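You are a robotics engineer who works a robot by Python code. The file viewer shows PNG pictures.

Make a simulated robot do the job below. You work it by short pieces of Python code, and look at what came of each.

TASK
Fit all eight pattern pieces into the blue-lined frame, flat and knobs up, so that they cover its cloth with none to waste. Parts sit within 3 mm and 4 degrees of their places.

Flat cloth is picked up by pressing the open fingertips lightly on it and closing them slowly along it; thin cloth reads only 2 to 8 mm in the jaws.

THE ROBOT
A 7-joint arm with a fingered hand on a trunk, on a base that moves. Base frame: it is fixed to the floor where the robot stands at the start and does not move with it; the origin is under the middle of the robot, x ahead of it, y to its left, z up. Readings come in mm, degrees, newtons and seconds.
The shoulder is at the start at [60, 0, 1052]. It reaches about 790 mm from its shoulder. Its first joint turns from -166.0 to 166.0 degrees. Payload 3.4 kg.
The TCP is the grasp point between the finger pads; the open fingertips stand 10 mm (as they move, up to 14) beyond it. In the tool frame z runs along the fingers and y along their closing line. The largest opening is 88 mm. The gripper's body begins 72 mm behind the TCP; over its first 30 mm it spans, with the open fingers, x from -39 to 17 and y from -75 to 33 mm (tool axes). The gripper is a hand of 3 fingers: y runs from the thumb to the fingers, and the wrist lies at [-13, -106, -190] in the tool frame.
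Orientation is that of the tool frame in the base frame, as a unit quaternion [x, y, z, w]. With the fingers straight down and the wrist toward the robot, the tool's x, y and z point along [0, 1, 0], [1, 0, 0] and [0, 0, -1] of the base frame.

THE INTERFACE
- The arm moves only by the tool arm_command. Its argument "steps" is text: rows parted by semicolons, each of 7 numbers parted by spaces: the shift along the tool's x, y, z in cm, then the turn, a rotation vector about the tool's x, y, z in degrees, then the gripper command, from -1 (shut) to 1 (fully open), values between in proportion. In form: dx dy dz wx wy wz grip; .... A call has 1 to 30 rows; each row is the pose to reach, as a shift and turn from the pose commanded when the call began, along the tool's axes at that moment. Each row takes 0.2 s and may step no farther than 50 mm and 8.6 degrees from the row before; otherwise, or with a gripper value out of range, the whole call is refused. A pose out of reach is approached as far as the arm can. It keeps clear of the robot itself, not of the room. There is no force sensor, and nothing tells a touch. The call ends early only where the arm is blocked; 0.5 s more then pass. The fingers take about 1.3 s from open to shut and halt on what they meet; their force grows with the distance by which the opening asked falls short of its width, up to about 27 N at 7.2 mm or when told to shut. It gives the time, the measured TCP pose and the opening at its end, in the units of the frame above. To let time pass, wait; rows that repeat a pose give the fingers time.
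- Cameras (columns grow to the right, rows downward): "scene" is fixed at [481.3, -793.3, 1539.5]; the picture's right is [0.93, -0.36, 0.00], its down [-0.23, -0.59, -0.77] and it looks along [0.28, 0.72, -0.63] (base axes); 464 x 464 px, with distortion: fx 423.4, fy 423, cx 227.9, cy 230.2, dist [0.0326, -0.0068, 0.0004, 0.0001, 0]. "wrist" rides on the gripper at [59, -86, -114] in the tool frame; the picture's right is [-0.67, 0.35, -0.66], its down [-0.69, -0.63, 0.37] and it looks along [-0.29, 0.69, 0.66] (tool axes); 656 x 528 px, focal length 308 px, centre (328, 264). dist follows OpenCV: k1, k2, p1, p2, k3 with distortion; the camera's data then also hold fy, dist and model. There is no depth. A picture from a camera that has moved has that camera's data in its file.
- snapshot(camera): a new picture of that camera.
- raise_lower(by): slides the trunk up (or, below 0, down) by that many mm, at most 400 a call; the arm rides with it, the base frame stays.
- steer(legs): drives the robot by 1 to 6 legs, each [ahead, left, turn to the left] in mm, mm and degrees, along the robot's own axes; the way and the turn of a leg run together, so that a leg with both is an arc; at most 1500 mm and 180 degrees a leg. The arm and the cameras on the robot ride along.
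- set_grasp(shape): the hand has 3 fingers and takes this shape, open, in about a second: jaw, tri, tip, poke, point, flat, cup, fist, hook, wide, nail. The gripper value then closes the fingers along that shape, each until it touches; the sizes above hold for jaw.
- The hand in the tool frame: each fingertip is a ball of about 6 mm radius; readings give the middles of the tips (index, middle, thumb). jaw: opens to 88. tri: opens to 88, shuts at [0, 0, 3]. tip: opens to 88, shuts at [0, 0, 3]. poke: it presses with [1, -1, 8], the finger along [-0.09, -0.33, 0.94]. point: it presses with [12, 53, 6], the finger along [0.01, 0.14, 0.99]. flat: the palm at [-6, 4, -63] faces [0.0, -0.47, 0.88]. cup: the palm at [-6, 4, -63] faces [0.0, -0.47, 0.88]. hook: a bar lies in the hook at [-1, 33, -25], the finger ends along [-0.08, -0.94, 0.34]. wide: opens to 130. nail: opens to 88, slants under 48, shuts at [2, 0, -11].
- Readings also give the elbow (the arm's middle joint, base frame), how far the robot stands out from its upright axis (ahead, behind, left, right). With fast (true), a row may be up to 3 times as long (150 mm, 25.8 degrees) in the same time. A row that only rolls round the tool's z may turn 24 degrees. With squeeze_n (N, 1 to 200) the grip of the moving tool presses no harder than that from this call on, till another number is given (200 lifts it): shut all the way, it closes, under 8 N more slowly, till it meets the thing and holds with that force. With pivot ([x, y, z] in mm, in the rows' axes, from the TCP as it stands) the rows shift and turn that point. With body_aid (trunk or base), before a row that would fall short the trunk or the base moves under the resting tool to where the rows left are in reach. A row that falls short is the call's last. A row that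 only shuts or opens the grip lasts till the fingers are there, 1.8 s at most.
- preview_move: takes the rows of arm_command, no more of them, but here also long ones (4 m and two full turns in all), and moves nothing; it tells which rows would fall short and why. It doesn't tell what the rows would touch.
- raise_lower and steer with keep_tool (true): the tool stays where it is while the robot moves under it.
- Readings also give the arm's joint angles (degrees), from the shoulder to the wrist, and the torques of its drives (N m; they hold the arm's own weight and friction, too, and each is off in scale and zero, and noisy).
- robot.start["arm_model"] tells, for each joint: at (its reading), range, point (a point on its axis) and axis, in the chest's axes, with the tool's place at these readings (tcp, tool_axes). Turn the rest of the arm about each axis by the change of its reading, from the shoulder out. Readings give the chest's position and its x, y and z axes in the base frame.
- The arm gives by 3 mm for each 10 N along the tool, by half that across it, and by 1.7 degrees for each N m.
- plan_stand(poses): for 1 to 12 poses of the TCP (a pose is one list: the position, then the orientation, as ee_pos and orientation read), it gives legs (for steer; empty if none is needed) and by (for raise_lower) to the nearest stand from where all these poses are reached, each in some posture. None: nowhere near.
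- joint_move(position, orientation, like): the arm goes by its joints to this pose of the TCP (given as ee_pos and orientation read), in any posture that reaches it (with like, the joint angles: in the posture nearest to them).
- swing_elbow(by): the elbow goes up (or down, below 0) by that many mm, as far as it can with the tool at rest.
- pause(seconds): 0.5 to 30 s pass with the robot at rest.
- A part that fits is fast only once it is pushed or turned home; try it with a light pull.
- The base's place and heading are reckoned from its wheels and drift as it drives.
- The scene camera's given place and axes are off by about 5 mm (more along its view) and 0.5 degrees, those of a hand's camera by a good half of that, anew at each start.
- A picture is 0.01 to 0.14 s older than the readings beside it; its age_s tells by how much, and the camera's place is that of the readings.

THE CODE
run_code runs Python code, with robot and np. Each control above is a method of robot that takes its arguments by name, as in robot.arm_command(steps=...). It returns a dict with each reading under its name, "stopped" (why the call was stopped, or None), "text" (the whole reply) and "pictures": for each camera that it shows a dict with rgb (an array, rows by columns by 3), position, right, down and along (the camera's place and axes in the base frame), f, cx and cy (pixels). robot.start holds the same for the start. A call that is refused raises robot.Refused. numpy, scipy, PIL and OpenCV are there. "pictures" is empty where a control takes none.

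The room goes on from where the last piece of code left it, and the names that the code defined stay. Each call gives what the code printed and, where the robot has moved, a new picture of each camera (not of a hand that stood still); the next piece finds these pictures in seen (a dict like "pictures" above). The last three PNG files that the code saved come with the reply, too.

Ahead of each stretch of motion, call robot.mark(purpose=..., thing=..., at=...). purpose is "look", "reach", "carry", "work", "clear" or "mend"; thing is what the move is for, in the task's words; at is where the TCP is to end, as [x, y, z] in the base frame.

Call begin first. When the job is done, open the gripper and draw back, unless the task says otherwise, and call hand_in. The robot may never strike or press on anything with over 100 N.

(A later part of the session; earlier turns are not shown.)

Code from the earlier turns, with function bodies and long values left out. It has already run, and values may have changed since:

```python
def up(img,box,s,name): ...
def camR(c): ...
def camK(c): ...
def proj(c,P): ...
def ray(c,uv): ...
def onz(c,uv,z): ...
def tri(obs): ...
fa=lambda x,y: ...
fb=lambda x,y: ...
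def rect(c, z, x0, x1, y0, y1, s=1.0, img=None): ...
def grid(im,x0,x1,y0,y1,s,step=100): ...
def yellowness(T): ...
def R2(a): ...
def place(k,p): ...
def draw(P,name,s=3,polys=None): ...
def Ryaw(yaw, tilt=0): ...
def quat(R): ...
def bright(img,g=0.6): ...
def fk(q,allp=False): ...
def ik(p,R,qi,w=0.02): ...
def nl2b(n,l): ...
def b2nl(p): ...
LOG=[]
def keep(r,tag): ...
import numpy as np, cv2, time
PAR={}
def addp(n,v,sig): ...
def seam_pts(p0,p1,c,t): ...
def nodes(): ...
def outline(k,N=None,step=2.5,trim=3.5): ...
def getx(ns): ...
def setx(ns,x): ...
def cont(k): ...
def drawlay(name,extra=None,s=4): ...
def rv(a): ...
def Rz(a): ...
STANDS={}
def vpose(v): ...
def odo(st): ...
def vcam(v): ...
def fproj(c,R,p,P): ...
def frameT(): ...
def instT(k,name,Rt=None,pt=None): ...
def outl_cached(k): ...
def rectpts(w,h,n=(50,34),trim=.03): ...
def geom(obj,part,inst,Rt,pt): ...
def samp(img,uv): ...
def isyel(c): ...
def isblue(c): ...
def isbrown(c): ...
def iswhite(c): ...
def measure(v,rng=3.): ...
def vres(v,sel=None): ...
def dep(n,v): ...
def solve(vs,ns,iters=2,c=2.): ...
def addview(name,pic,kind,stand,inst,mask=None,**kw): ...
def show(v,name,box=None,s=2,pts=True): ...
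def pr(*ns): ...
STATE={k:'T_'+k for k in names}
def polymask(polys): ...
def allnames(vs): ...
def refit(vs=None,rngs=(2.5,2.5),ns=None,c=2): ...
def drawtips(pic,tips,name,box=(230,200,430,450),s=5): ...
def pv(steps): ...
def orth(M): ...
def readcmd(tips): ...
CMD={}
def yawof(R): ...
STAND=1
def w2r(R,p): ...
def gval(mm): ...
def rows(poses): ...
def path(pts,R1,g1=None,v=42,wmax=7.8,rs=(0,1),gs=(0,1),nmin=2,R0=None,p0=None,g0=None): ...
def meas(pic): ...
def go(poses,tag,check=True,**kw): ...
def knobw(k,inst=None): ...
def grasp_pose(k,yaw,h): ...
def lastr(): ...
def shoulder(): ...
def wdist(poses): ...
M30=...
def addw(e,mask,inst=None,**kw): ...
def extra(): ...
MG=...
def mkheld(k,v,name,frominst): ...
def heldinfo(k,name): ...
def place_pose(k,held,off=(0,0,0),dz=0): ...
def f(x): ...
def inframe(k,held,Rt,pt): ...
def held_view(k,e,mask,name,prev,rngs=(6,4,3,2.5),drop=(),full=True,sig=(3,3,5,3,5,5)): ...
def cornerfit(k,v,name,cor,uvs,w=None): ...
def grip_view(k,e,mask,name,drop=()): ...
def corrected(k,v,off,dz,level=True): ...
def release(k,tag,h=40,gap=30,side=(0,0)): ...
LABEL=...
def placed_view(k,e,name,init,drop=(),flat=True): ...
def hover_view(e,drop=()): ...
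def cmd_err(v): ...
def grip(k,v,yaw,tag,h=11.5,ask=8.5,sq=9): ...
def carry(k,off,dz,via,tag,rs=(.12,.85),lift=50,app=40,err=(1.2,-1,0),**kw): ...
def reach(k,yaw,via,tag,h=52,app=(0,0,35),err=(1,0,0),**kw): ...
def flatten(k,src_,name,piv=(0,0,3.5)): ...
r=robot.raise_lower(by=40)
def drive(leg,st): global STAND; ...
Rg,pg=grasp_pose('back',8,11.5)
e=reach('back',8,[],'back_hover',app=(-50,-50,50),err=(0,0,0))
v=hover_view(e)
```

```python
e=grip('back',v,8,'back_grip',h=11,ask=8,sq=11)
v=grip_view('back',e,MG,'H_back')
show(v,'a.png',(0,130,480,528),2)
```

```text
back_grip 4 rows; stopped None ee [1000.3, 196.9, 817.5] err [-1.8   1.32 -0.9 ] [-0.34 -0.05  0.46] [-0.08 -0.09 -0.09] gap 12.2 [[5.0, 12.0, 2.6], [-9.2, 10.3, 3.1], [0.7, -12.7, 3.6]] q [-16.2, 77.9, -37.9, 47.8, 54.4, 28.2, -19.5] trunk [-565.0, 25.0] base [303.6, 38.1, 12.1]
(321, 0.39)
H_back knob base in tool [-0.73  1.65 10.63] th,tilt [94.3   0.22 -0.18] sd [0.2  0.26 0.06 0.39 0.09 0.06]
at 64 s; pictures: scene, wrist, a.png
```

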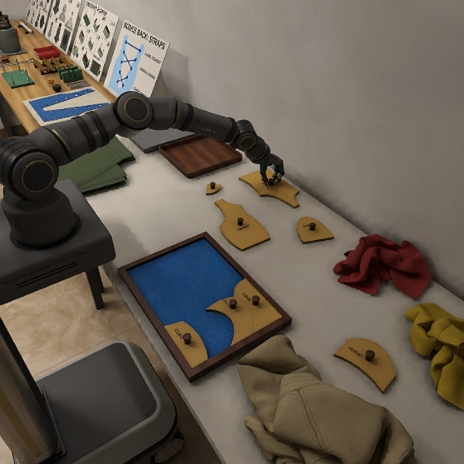

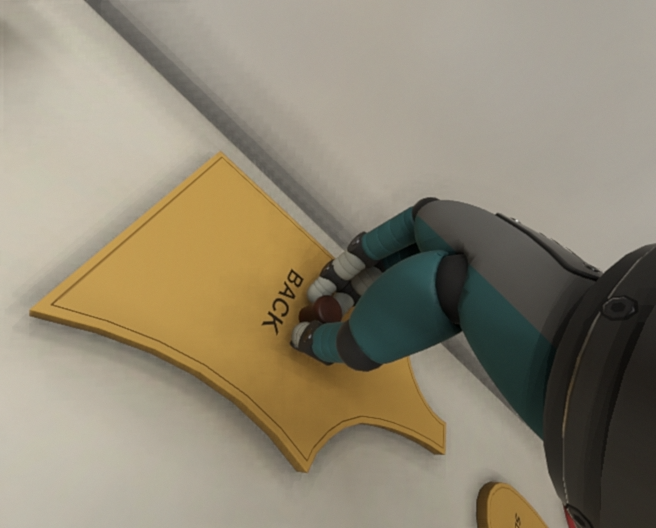

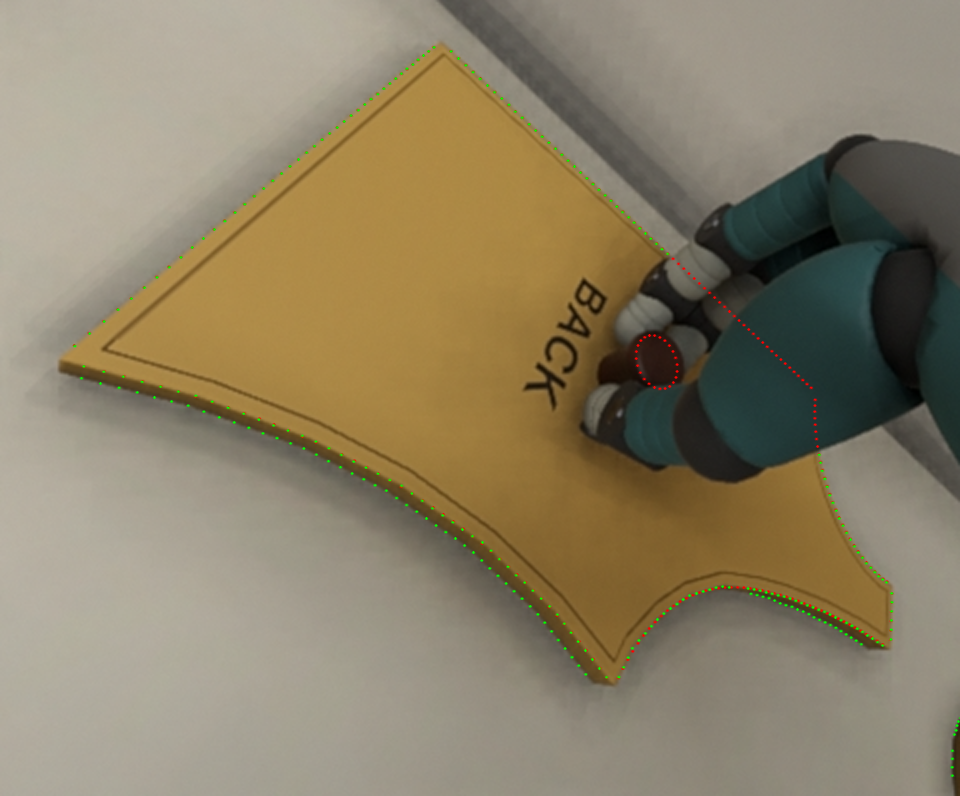

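```python
p0=CMD['p']; R1=Rz(45)@CMD['R']; p1=np.r_[nl2b(810,15),895]
robot.mark(purpose='carry',thing=LABEL['back'],at=place_pose('back','H_back')[1].round().tolist())
ps=path([p0+[-6,-1,65],p1+[60,10,0],p1],R1,rs=(.33,1),v=36,wmax=7); print(wdist(ps))
e=go(ps,'back_lift')
v=held_view('back',e,MG,'H_back2','H_back',rngs=(9,7,5,3,2.5),drop=('front','small','pocket'),full=False)
show(v,'a.png')
```

```text
[549. 544. 532. 514. 493. 471. 450. 431. 413. 396. 381. 372. 369.]
back_lift 13 rows; stopped None ee [787.4, 187.3, 895.6] err [-0.48 -1.29  0.6 ] [ 1.06 -1.76 -0.07] [-0.2  -0.06 -0.21] gap 11.4 [[4.8, 11.7, 2.0], [-8.4, 8.9, 3.7], [0.4, -10.5, 2.0]] q [1.3, 27.2, -4.4, 114.5, 71.3, 29.1, -107.6] trunk [-565.0, 25.0] base [303.6, 38.1, 12.1]
H_back2 knob base in tool [-0.57  1.14 11.22] th,tilt [95.8   1.29 -0.89] sd [0.03 0.04 0.03 0.09 0.09 0.05]
in frame (array([-192.09,  225.9 ,  -43.61,   63.83,   -1.21,   -0.85]), np.float64(61.9)) d [-0. -0. -0. -0. -0.  0.]
at 68 s; pictures: scene, wrist, a.png
```

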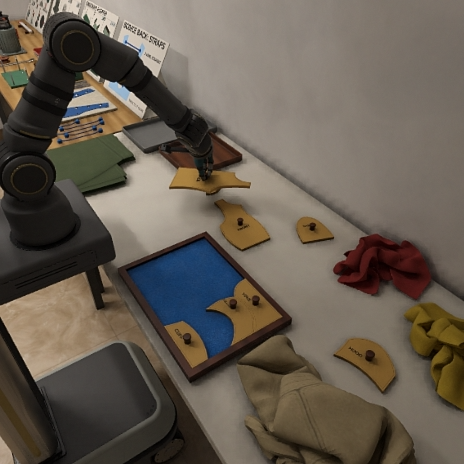

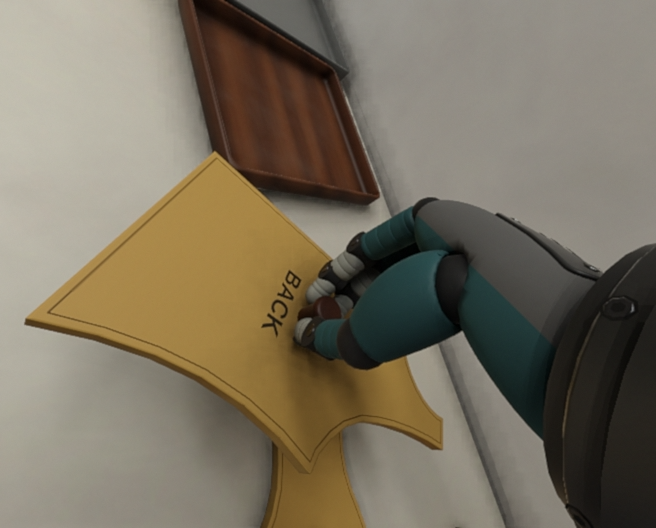

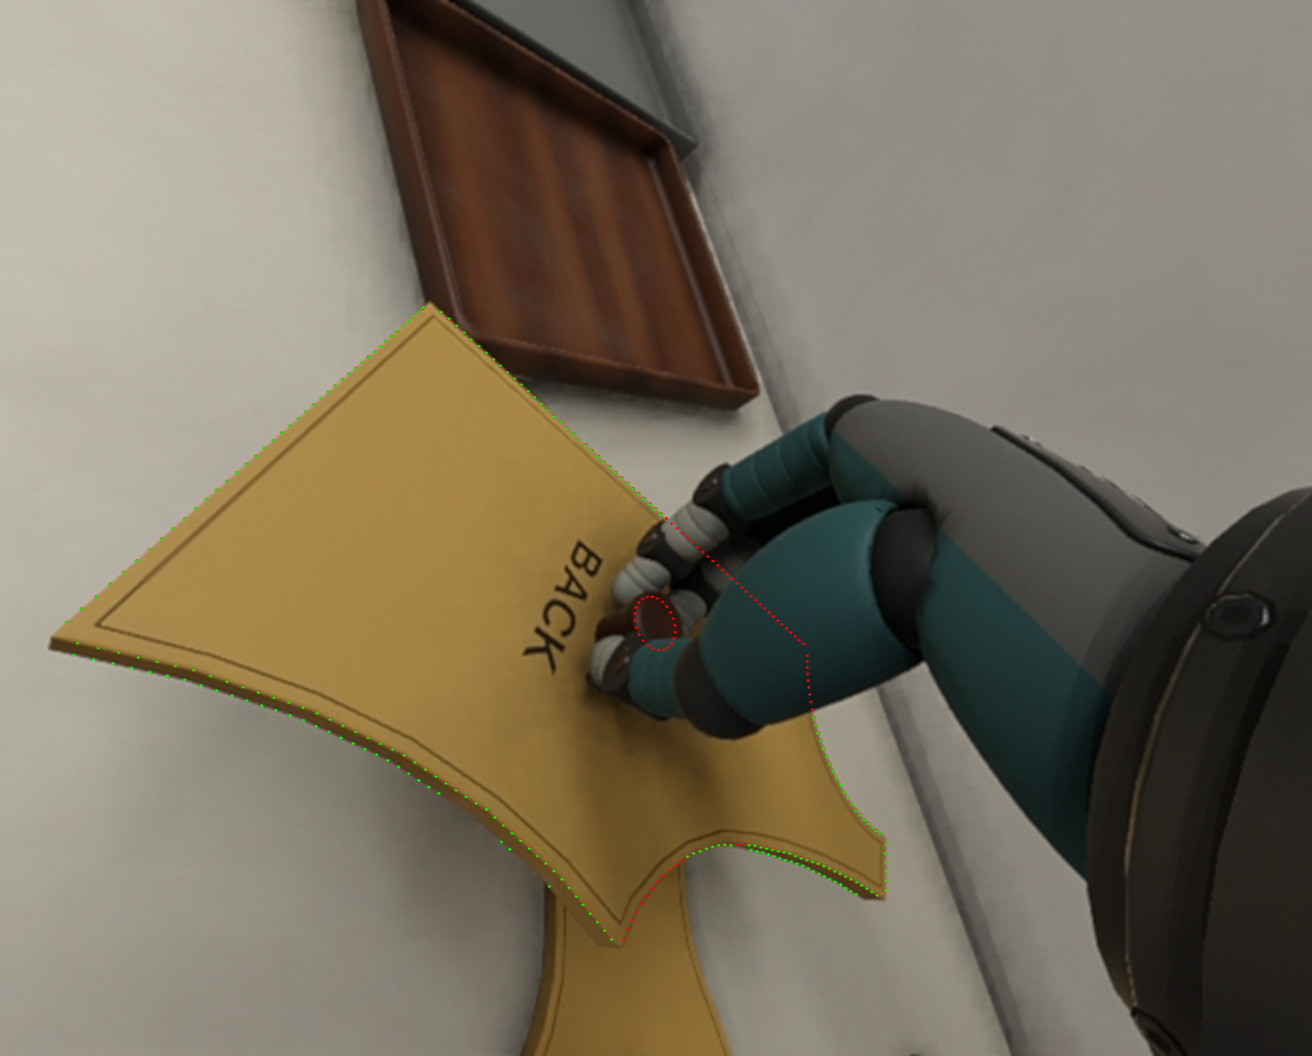

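```python
e=drive([-41,-203,0],3)
STATE['back']='H_back3'; addp('H_back3',PAR['H_back2'],[3,3,5,3,5,5])
v=addw(e,MG,{k:i for k,i in STATE.items() if k not in('front',)}); refit([v],(9,7,5,3),['odo3','H_back3']); print(refit(rngs=(2.5,))[v['name']]); pr('odo3'); heldinfo('back','H_back3'); show(v,'a.png')
print(b2nl(shoulder()))
```

```text
t: 70.2
ee_pos: [791.8, -22.1, 895.5]
orientation: [0.32, 0.948, 0.001, 0.003]
finger_gap: 9.1
shape: jaw
fingertips: [[5.8, 9.6, 3.6], [-8.4, 8.9, 3.7], [1.3, -9.2, 2.7]]
joint angles: [1.3, 27.4, -4.4, 114.3, 71.3, 29.0, -107.6]
joint torques: [0.07, -9.75, -0.13, -3.83, 0.24, 0.23, 0.04]
elbow: [517.5, -131.3, 1307.7]
trunk travel left (down, up): [-565.0, 25.0]
robot x, y, heading: [310.0, -170.4, 12.1]
stands out: [544.0, 272.0, 281.0, 274.0]
chest position: [310.6, -169.7, 1090.9]
chest axes: [[0.9785, 0.2063, 0.0001], [-0.2063, 0.9785, -0.0005], [-0.0002, 0.0005, 1.0]]
[791.76324673 -21.86772564 895.65916602] 52.80312856408749
(379, 0.42)
odo3 [-2.49  3.18  0.13  0.04  0.01] +- [1.13 1.54 0.16 0.05 0.04]
H_back3 knob base in tool [-0.83  1.11 11.49] th,tilt [92.63  3.7   0.17] sd [0.2  0.25 0.05 0.38 0.1  0.07]
[ 327.5122322  -232.96111846]
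at 70 s; pictures: scene, wrist, a.png
```

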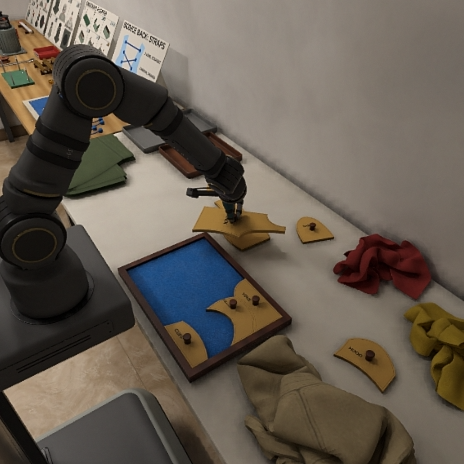

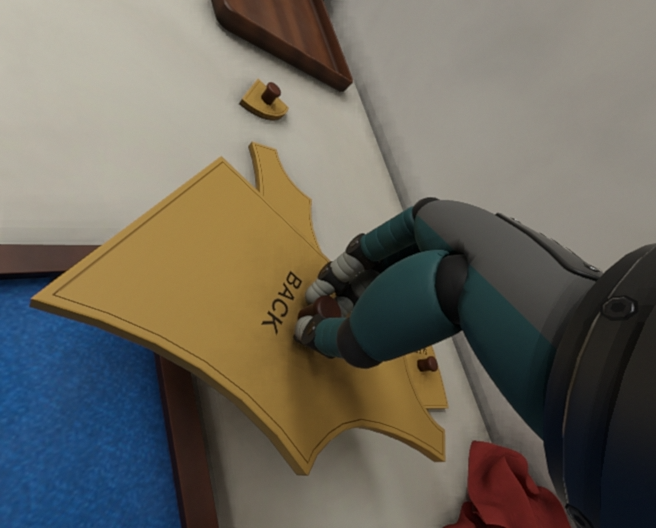

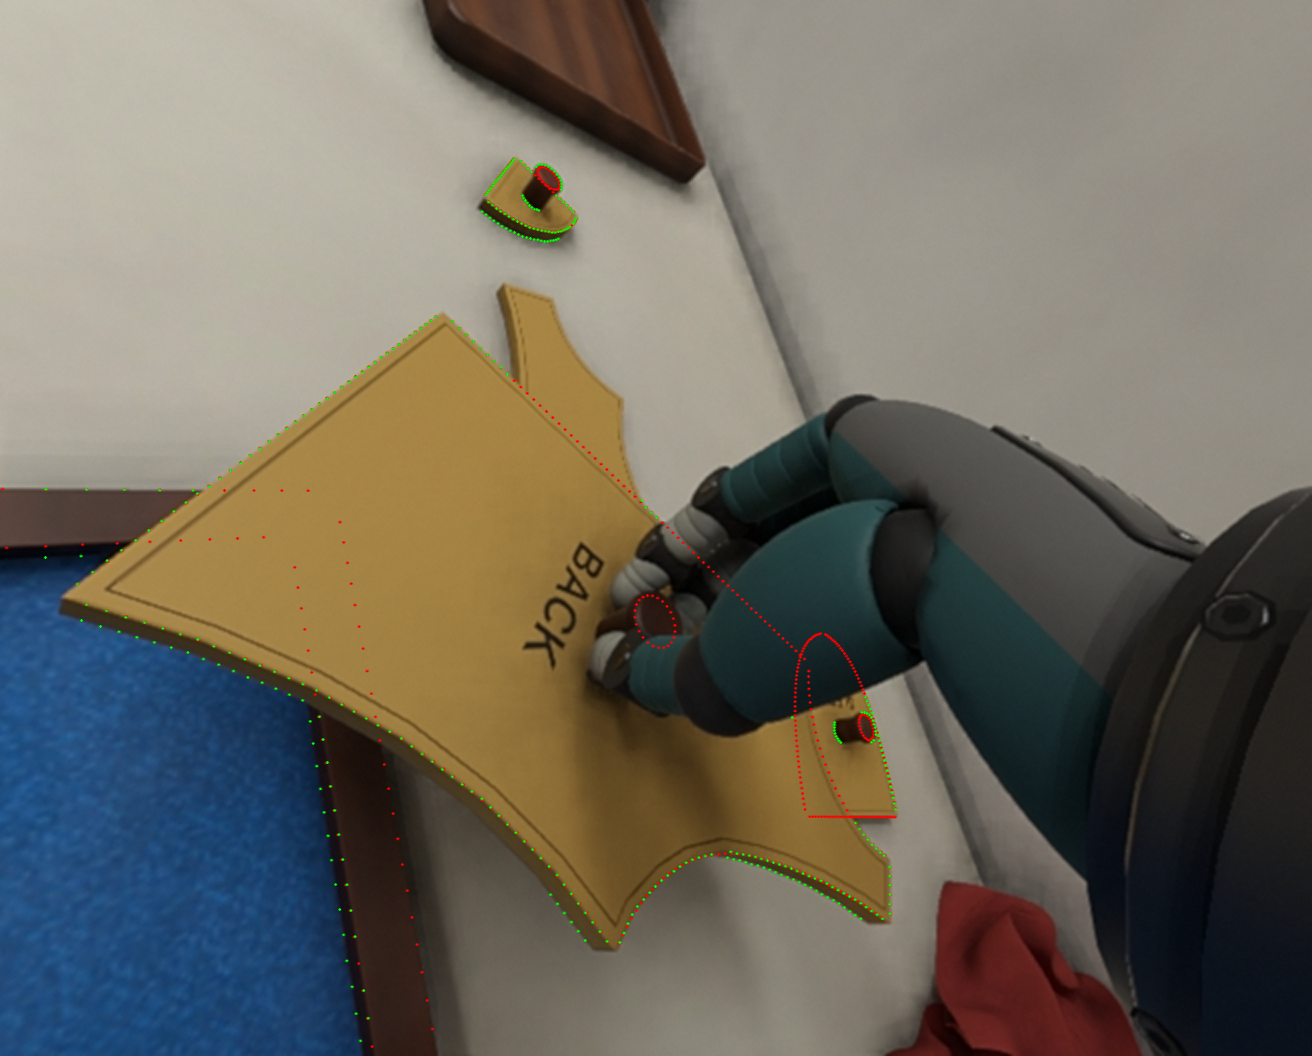

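```python
R1,p1=place_pose('back','H_back3',(5,0,0),14); p0=CMD['p']
ps=path([p1+[15,0,48],p1],R1,rs=(0,.75),v=32,wmax=6.5); print(wdist(ps),yawof(R1))
e=go(ps,'back_over')
v=held_view('back',e,MG,'H_back4','H_back3',rngs=(9,7,5,3,2.5))
show(v,'a.png')
```

```text
[368. 362. 353. 345. 338. 331. 325. 319. 313. 299. 287. 283. 283.] 99.5562963375389
back_over 13 rows; stopped None ee [611.5, -60.6, 844.3] err [-0.3   1.42 -0.35] [ 0.04  0.67 -1.39] [-0.15  0.03 -0.16] gap 8.7 [[5.8, 9.6, 3.6], [-8.4, 8.9, 3.7], [0.6, -9.6, 1.5]] q [14.0, 25.8, -1.7, 135.9, 59.4, 48.3, -155.6] trunk [-565.0, 25.0] base [310.0, -170.4, 12.1]
(472, 0.38)
H_back4 knob base in tool [-0.54  0.84 11.27] th,tilt [92.21  3.09 -0.8 ] sd [0.2  0.25 0.05 0.37 0.08 0.06]
in frame (array([ 5.3 , -1.11, -0.55, 12.87, -1.  ,  0.49]), np.float64(10.6)) d [-0.01 -0.   -0.01 -0.4  -0.33  0.15]
at 73 s; pictures: scene, wrist, a.png
```

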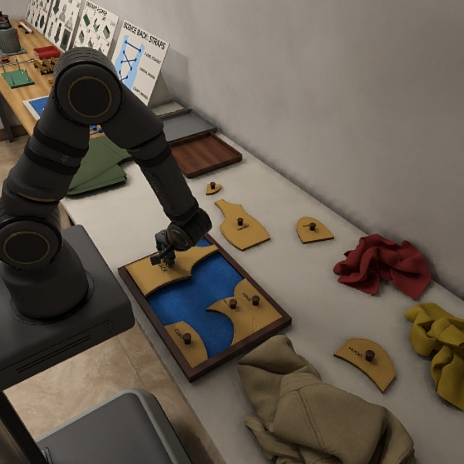

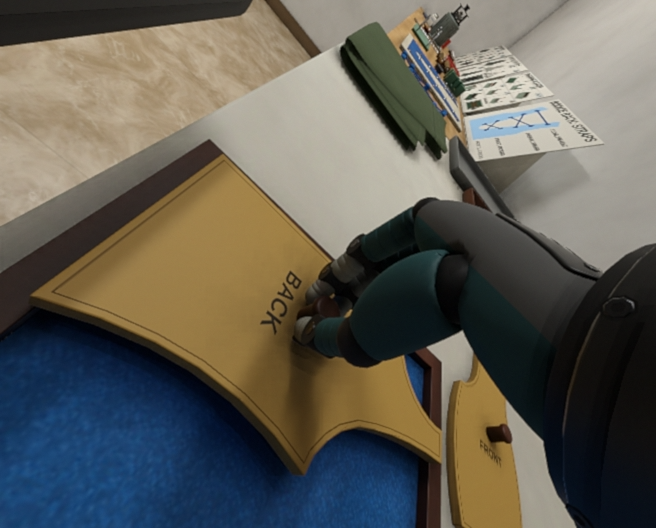

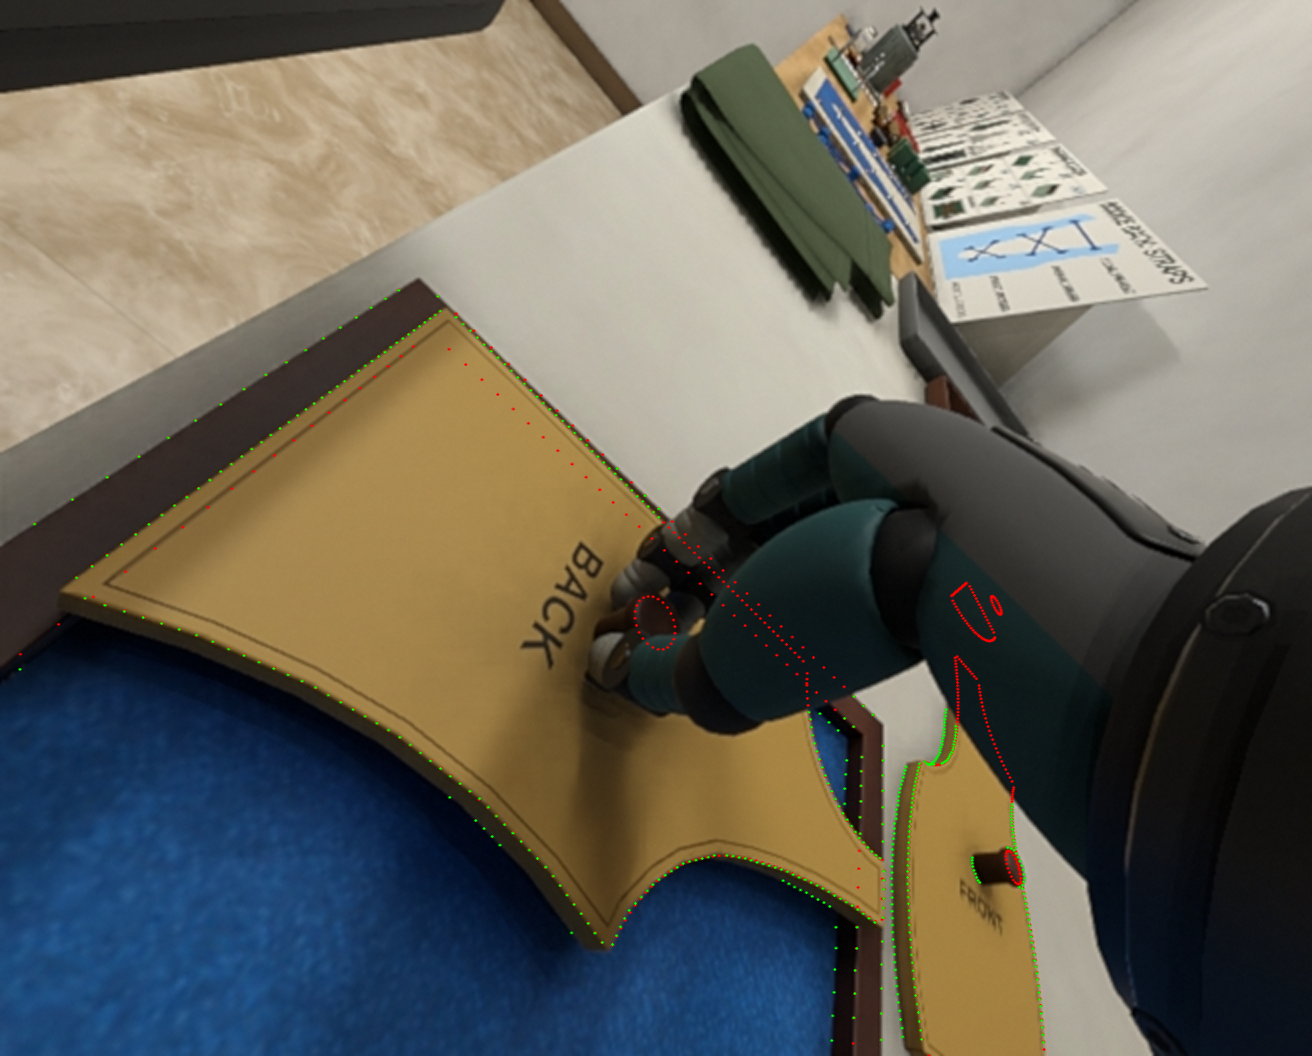

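```python
def cpose(k,v,dx,dy,dth,dz,tx=0,ty=0):
    PAR['P_tmp']=np.array([dx,dy,dth,dz,tx,ty],float); Rw,tw=instT(k,'P_tmp'); Rh,th_=instT(k,STATE[k],np.eye(3),np.zeros(3))
    R=Rw@Rh.T; R,p=w2r(R,tw-R@th_); D,d=cmd_err(v); return (D.T@R,p-d,CMD['g'])
way=[(4.5,1,0,12,1.5),(4,2,0,9.5,3),(3.5,1.8,0,7,3),(3,0,0,6.3,3),(3,-1.3,0,5.8,2.8),(3,-1.3,0,4,1.8),(2.5,-1.1,0,2,.8),(2,-.6,0,.7,0)]
e=go([cpose('back',v,*w) for w in way],'back_low')
v=held_view('back',e,MG,'H_back5','H_back4',rngs=(7,5,3,2.5))
show(v,'a.png')
```

```text
back_low 8 rows; stopped None ee [611.2, -59.4, 832.8] err [-0.22 -0.69  0.42] [ 0.05 -0.45 -1.27] [-0.13  0.21 -0.1 ] gap 9.1 [[5.8, 9.6, 3.6], [-8.4, 8.9, 3.7], [1.7, -10.7, 1.9]] q [14.3, 28.2, -0.7, 135.6, 61.6, 46.2, -159.0] trunk [-565.0, 25.0] base [310.0, -170.4, 12.1]
(478, 0.38)
H_back5 knob base in tool [-0.48  0.36 11.15] th,tilt [92.32  2.62 -0.87] sd [0.2  0.24 0.05 0.37 0.08 0.06]
in frame (array([ 3.87, -0.06,  0.17,  0.66, -0.21,  0.55]), np.float64(-0.0)) d [ 0.   -0.01 -0.03  0.33 -0.31 -0.08]
at 76 s; pictures: scene, wrist, a.png
```

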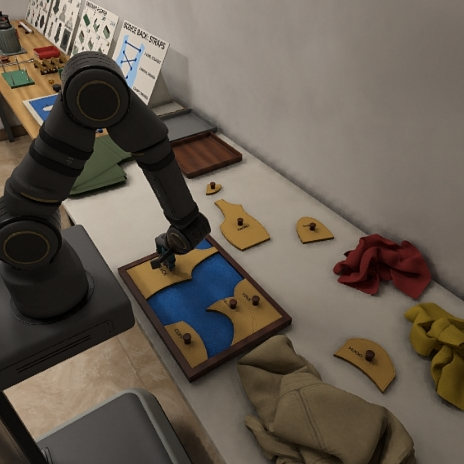

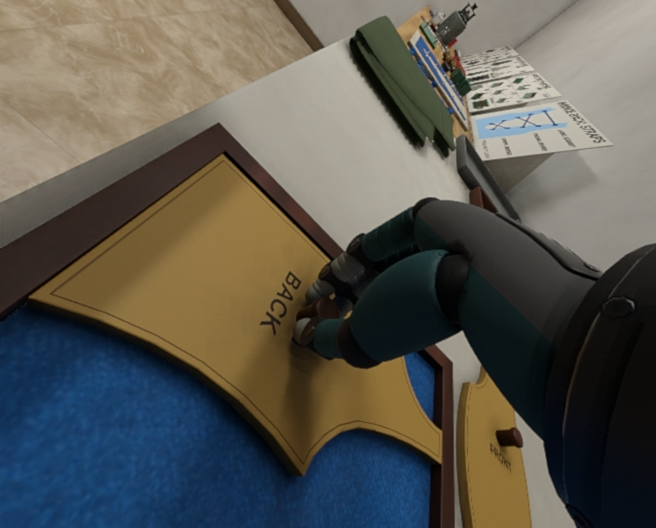

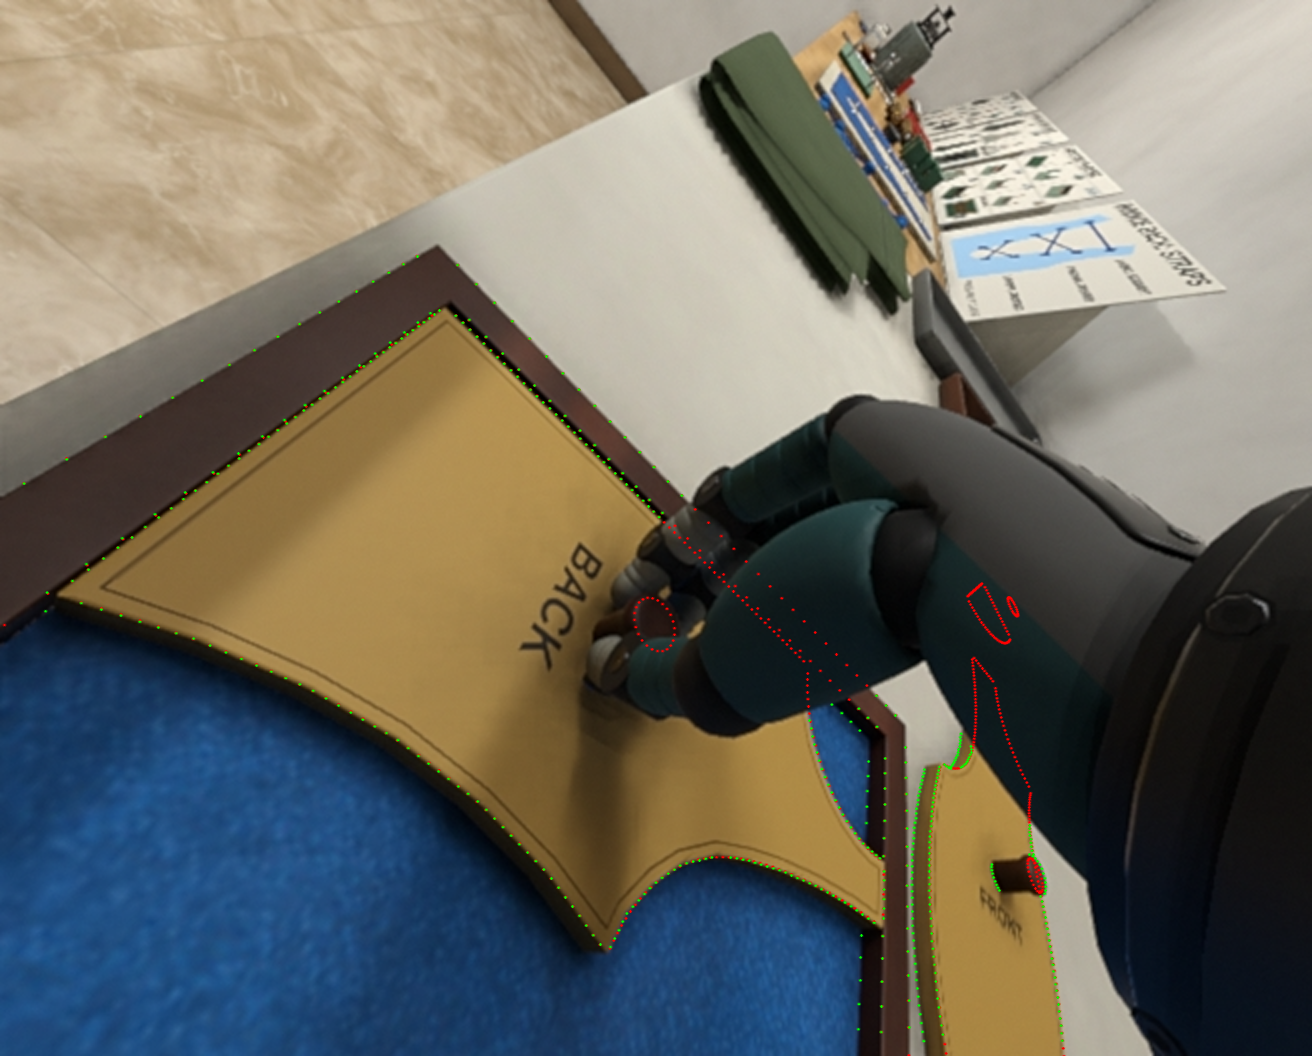

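```python
e=go([cpose('back',v,1.2,-.4,0,.5,-.1,.3),cpose('back',v,-1.4,-.7,0,0,0,.1)],'back_set')
v=held_view('back',e,MG,'H_back6','H_back5',rngs=(5,3,2.5))
show(v,'a.png')
```

```text
back_set 2 rows; stopped None ee [609.3, -54.7, 830.4] err [-0.32 -1.1  -1.3 ] [ 1.32  0.49 -1.19] [ 0.09 -0.03  0.04] gap 8.4 [[5.8, 9.6, 3.6], [-10.2, 9.1, 2.9], [1.1, -10.7, 2.6]] q [14.0, 27.9, 0.1, 136.4, 62.9, 45.0, -159.6] trunk [-565.0, 25.0] base [310.0, -170.4, 12.1]
(455, 0.34)
H_back6 knob base in tool [-0.53 -0.21 11.03] th,tilt [92.2   2.81 -1.1 ] sd [0.19 0.24 0.05 0.37 0.08 0.06]
in frame (array([-0.92, -0.61,  0.03,  0.11,  0.02,  0.05]), np.float64(0.0)) d [-0.04  0.   -0.03 -0.72 -0.86 -0.12]
at 77 s; pictures: scene, wrist, a.png
```

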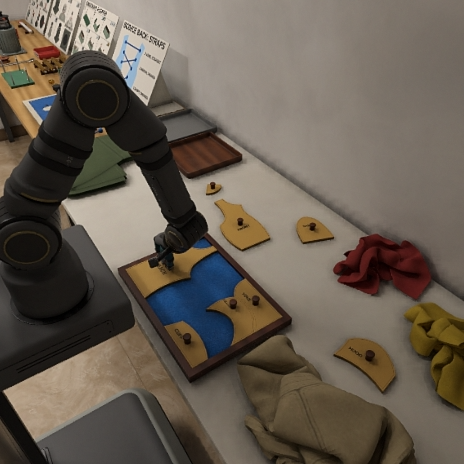

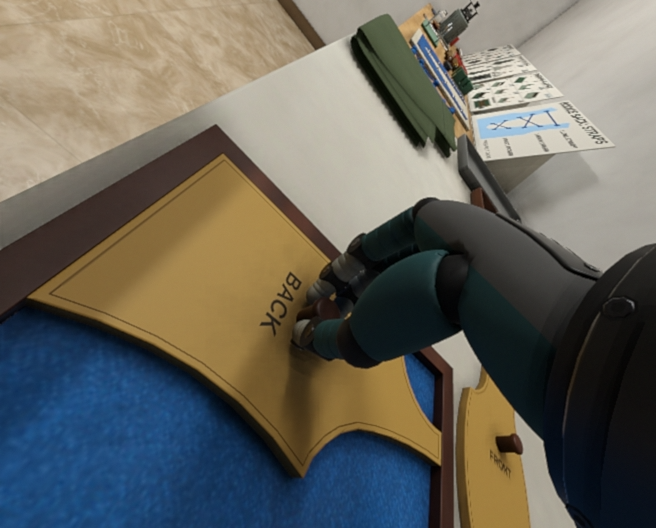

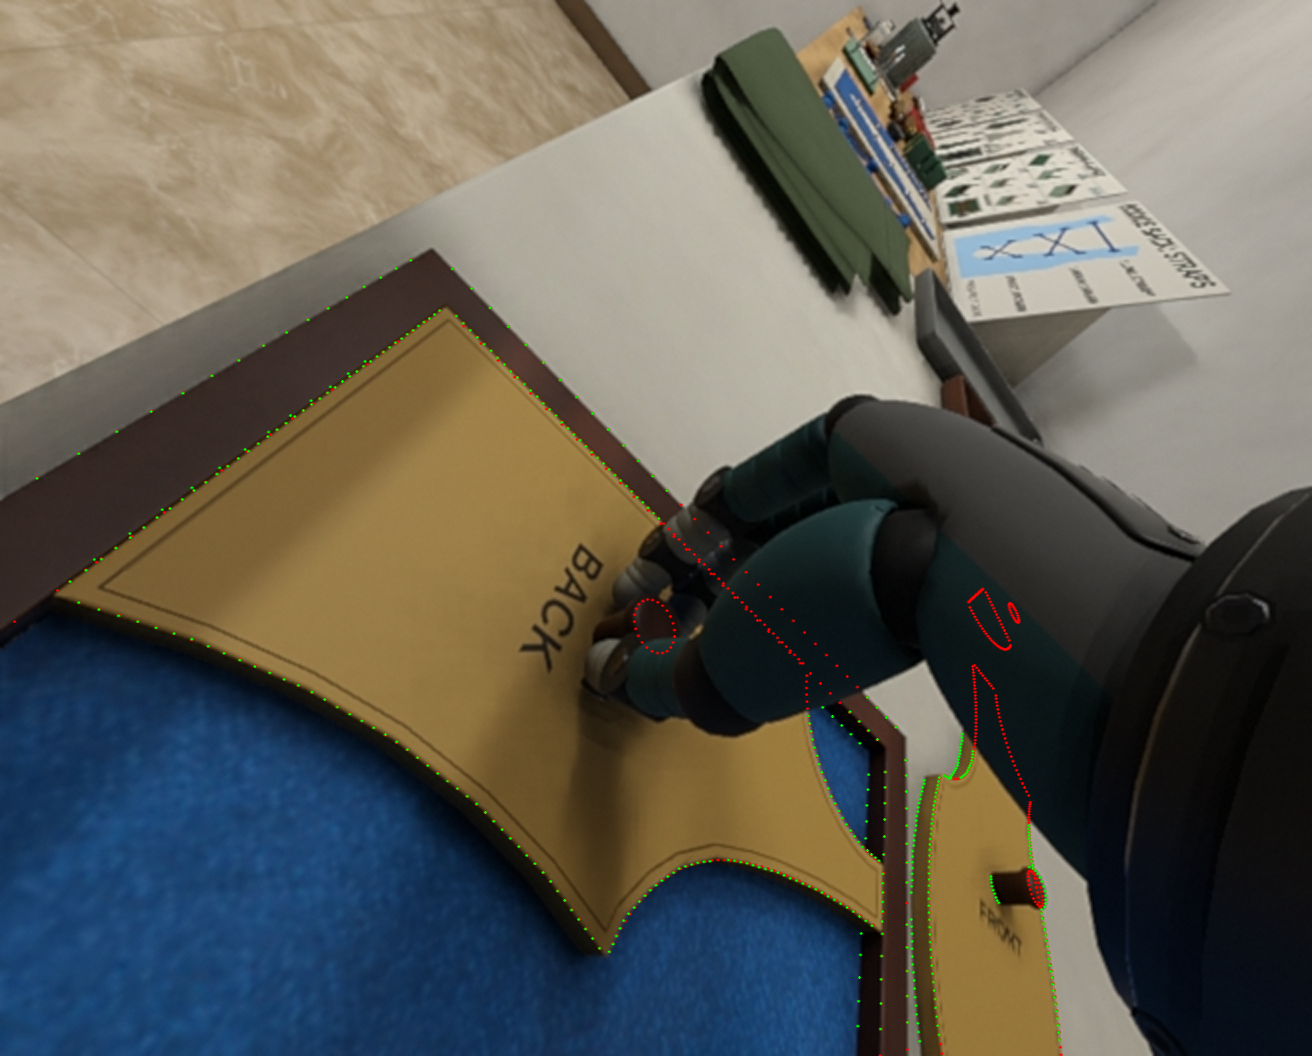

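```python
e1=release('back','back_up',side=(10,10))
e=reach('small',62,[CMD['p']+[60,70,20]],'small_hover',app=(-25,-30,30),err=(0,0,-.5))
v1=placed_view('back',e1,'P_back',(-.7,-.6,0))
v=hover_view(e)
show(v1,'a.png'); show(v,'b.png')
pr('he','WH','fWH','gap','th','zc','zr','zt')
```

```text
back_up 3 rows; stopped None ee [619.9, -43.3, 872.2] err [0.28 0.3  0.5 ] [ 0.66  0.78 -0.86] [ 0.   -0.01  0.11] gap 31.9 [[5.1, 22.6, 3.5], [-9.1, 22.2, 2.5], [-0.7, -22.8, 3.0]] q [11.4, 19.7, -0.1, 135.9, 57.7, 48.7, -148.8] trunk [-565.0, 25.0] base [310.0, -170.4, 12.1]
[285. 295. 313. 334. 357. 382. 409. 437. 466. 495. 513. 519.]
small_hover 12 rows; stopped None ee [829.0, 241.8, 858.6] err [-0.86  0.23 -0.94] [ 0.49  0.34 -0.52] [-0.13  0.1  -0.04] gap 32.2 [[5.1, 22.6, 3.5], [-9.1, 22.2, 2.5], [-0.7, -22.8, 3.0]] q [-29.7, 59.6, -10.7, 65.1, 50.8, 29.9, -62.3] trunk [-565.0, 25.0] base [310.0, -170.4, 12.1]
(550, 0.29)
P_back [-1.   -0.62  0.03  0.02  0.01  0.  ] +- [0.13 0.08 0.05 0.05 0.04 0.05]
(120, 0.27) d [-0.03  0.02  0.02 -0.17 -0.22 -0.42]
he [ 0.36 -0.26 -0.27 -1.35  1.36 -2.82] +- [0.04 0.04 0.03 0.25 0.23 0.35]
WH [319.59 219.14] +- [0.22 0.15]
fWH [320.6  220.36  14.37] +- [0.2  0.14 0.03]
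gap [1.18] +- [0.05]
th [7.84] +- [0.06]
zc [811.48] +- [0.41]
zr [818.98] +- [0.41]
zt [799.38] +- [0.41]
at 82 s; pictures: scene, wrist, a.png, b.png
```

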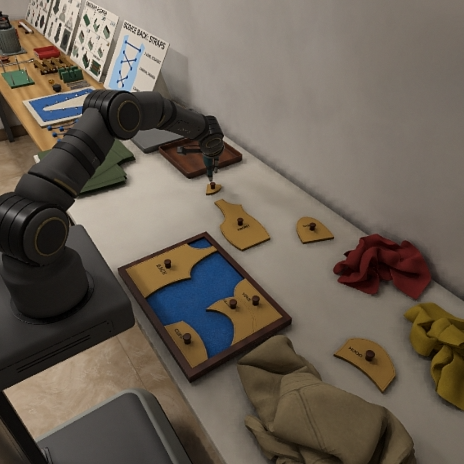

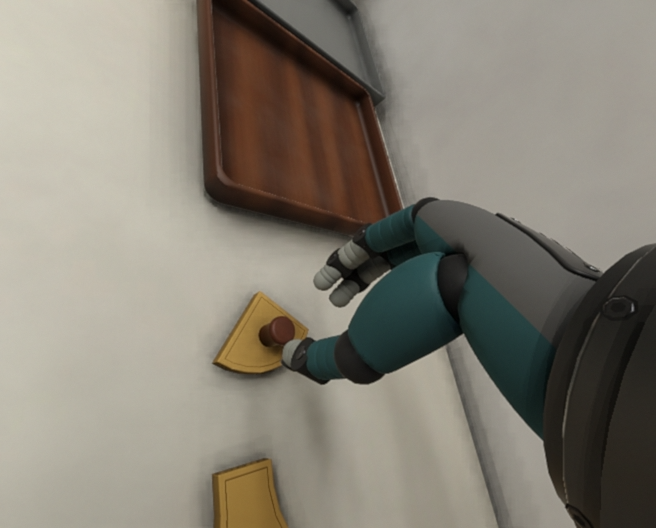

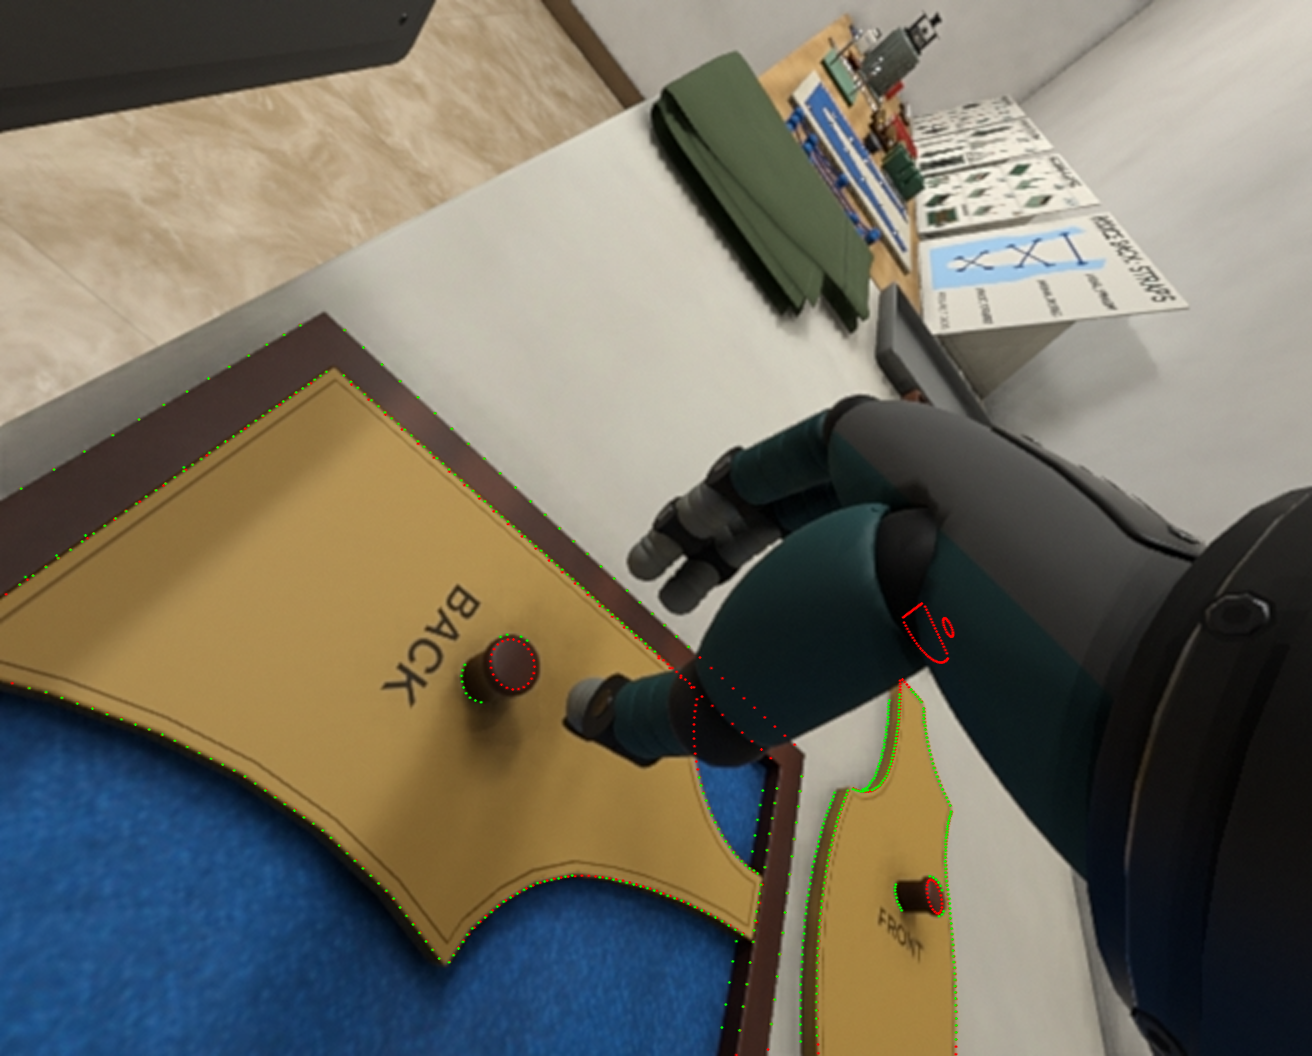

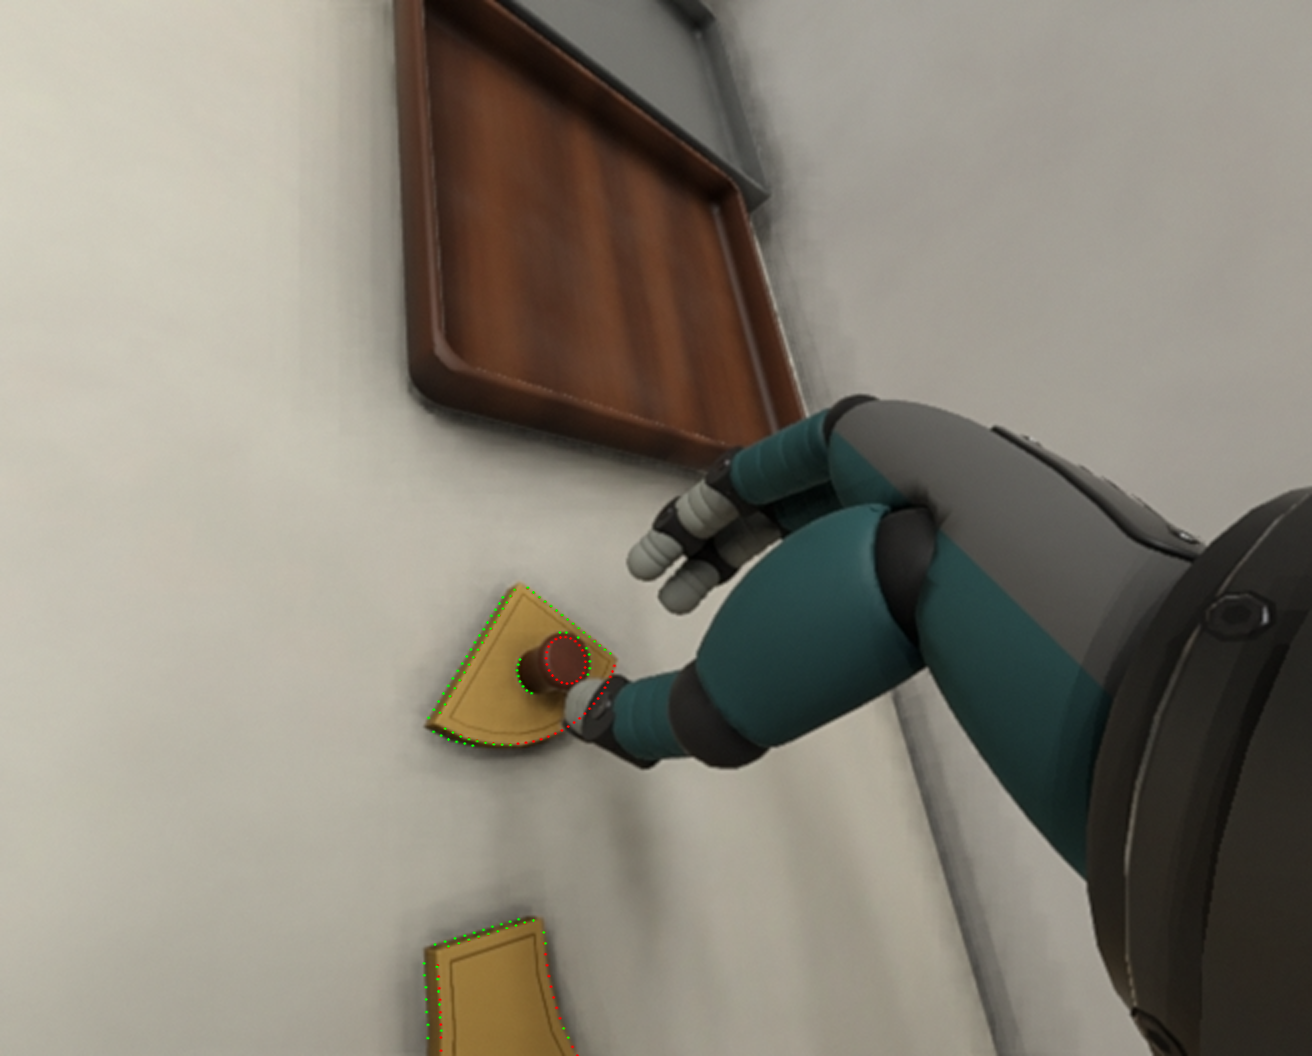

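```python
KOFF=np.array([-1.2,1.3,0.])
e=grip('small',v,62,'small_grip',h=11.3,ask=8.5,sq=9)
v=grip_view('small',e,MG,'H_small')
flatten('small','H_small','H_smallF'); STATE['small']='H_smallF'
e=carry('small',(0,0,0),13,[],'small_over',err=(0,0,-.5),lift=55,app=50)
v=held_view('small',e,MG,'H_small2','H_small',rngs=(7,5,3,2.5),drop=('front',))
show(v,'a.png',(150,170,450,470),4)
```

```text
small_grip 4 rows; stopped None ee [829.6, 241.1, 820.0] err [-0.41 -0.66  0.57] [ 0.12 -2.03 -0.34] [ 0.04  0.05 -0.08] gap 10.0 [[4.9, 11.1, 3.0], [-9.2, 9.9, 3.1], [0.3, -10.6, 2.4]] q [-27.2, 64.6, -6.7, 63.6, 52.6, 25.8, -66.9] trunk [-565.0, 25.0] base [310.0, -170.4, 12.1]
(88, 0.22)
H_small knob base in tool [-1.32  1.82 10.42] th,tilt [-175.22    1.45    0.01] sd [0.49 0.85 0.44 1.41 0.98 1.18]
[520. 511. 487. 456. 425. 396. 368. 342. 318. 296. 277. 273. 273.] 7.372708291569311
small_over 13 rows; stopped None ee [708.7, 0.2, 844.3] err [-0.42  1.28  0.94] [-0.4   0.23  0.65] [ 0.2   0.12 -0.08] gap 10.3 [[5.3, 10.3, 2.5], [-9.2, 9.9, 3.1], [0.3, -10.6, 2.4]] q [-7.9, 23.9, 9.0, 137.3, 43.4, -22.3, -26.4] trunk [-565.0, 25.0] base [310.0, -170.4, 12.1]
(453, 0.41)
H_small2 knob base in tool [-0.9   0.38  8.46] th,tilt [-176.95    1.52    0.07] sd [0.36 0.56 0.32 0.94 0.65 0.77]
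in frame (array([-1.01, -1.49, -1.91, 15.74, -1.58,  0.22]), np.float64(15.0)) d [-0.03 -0.03 -0.09  0.18  0.13 -0.32]
at 88 s; pictures: scene, wrist, a.png
```

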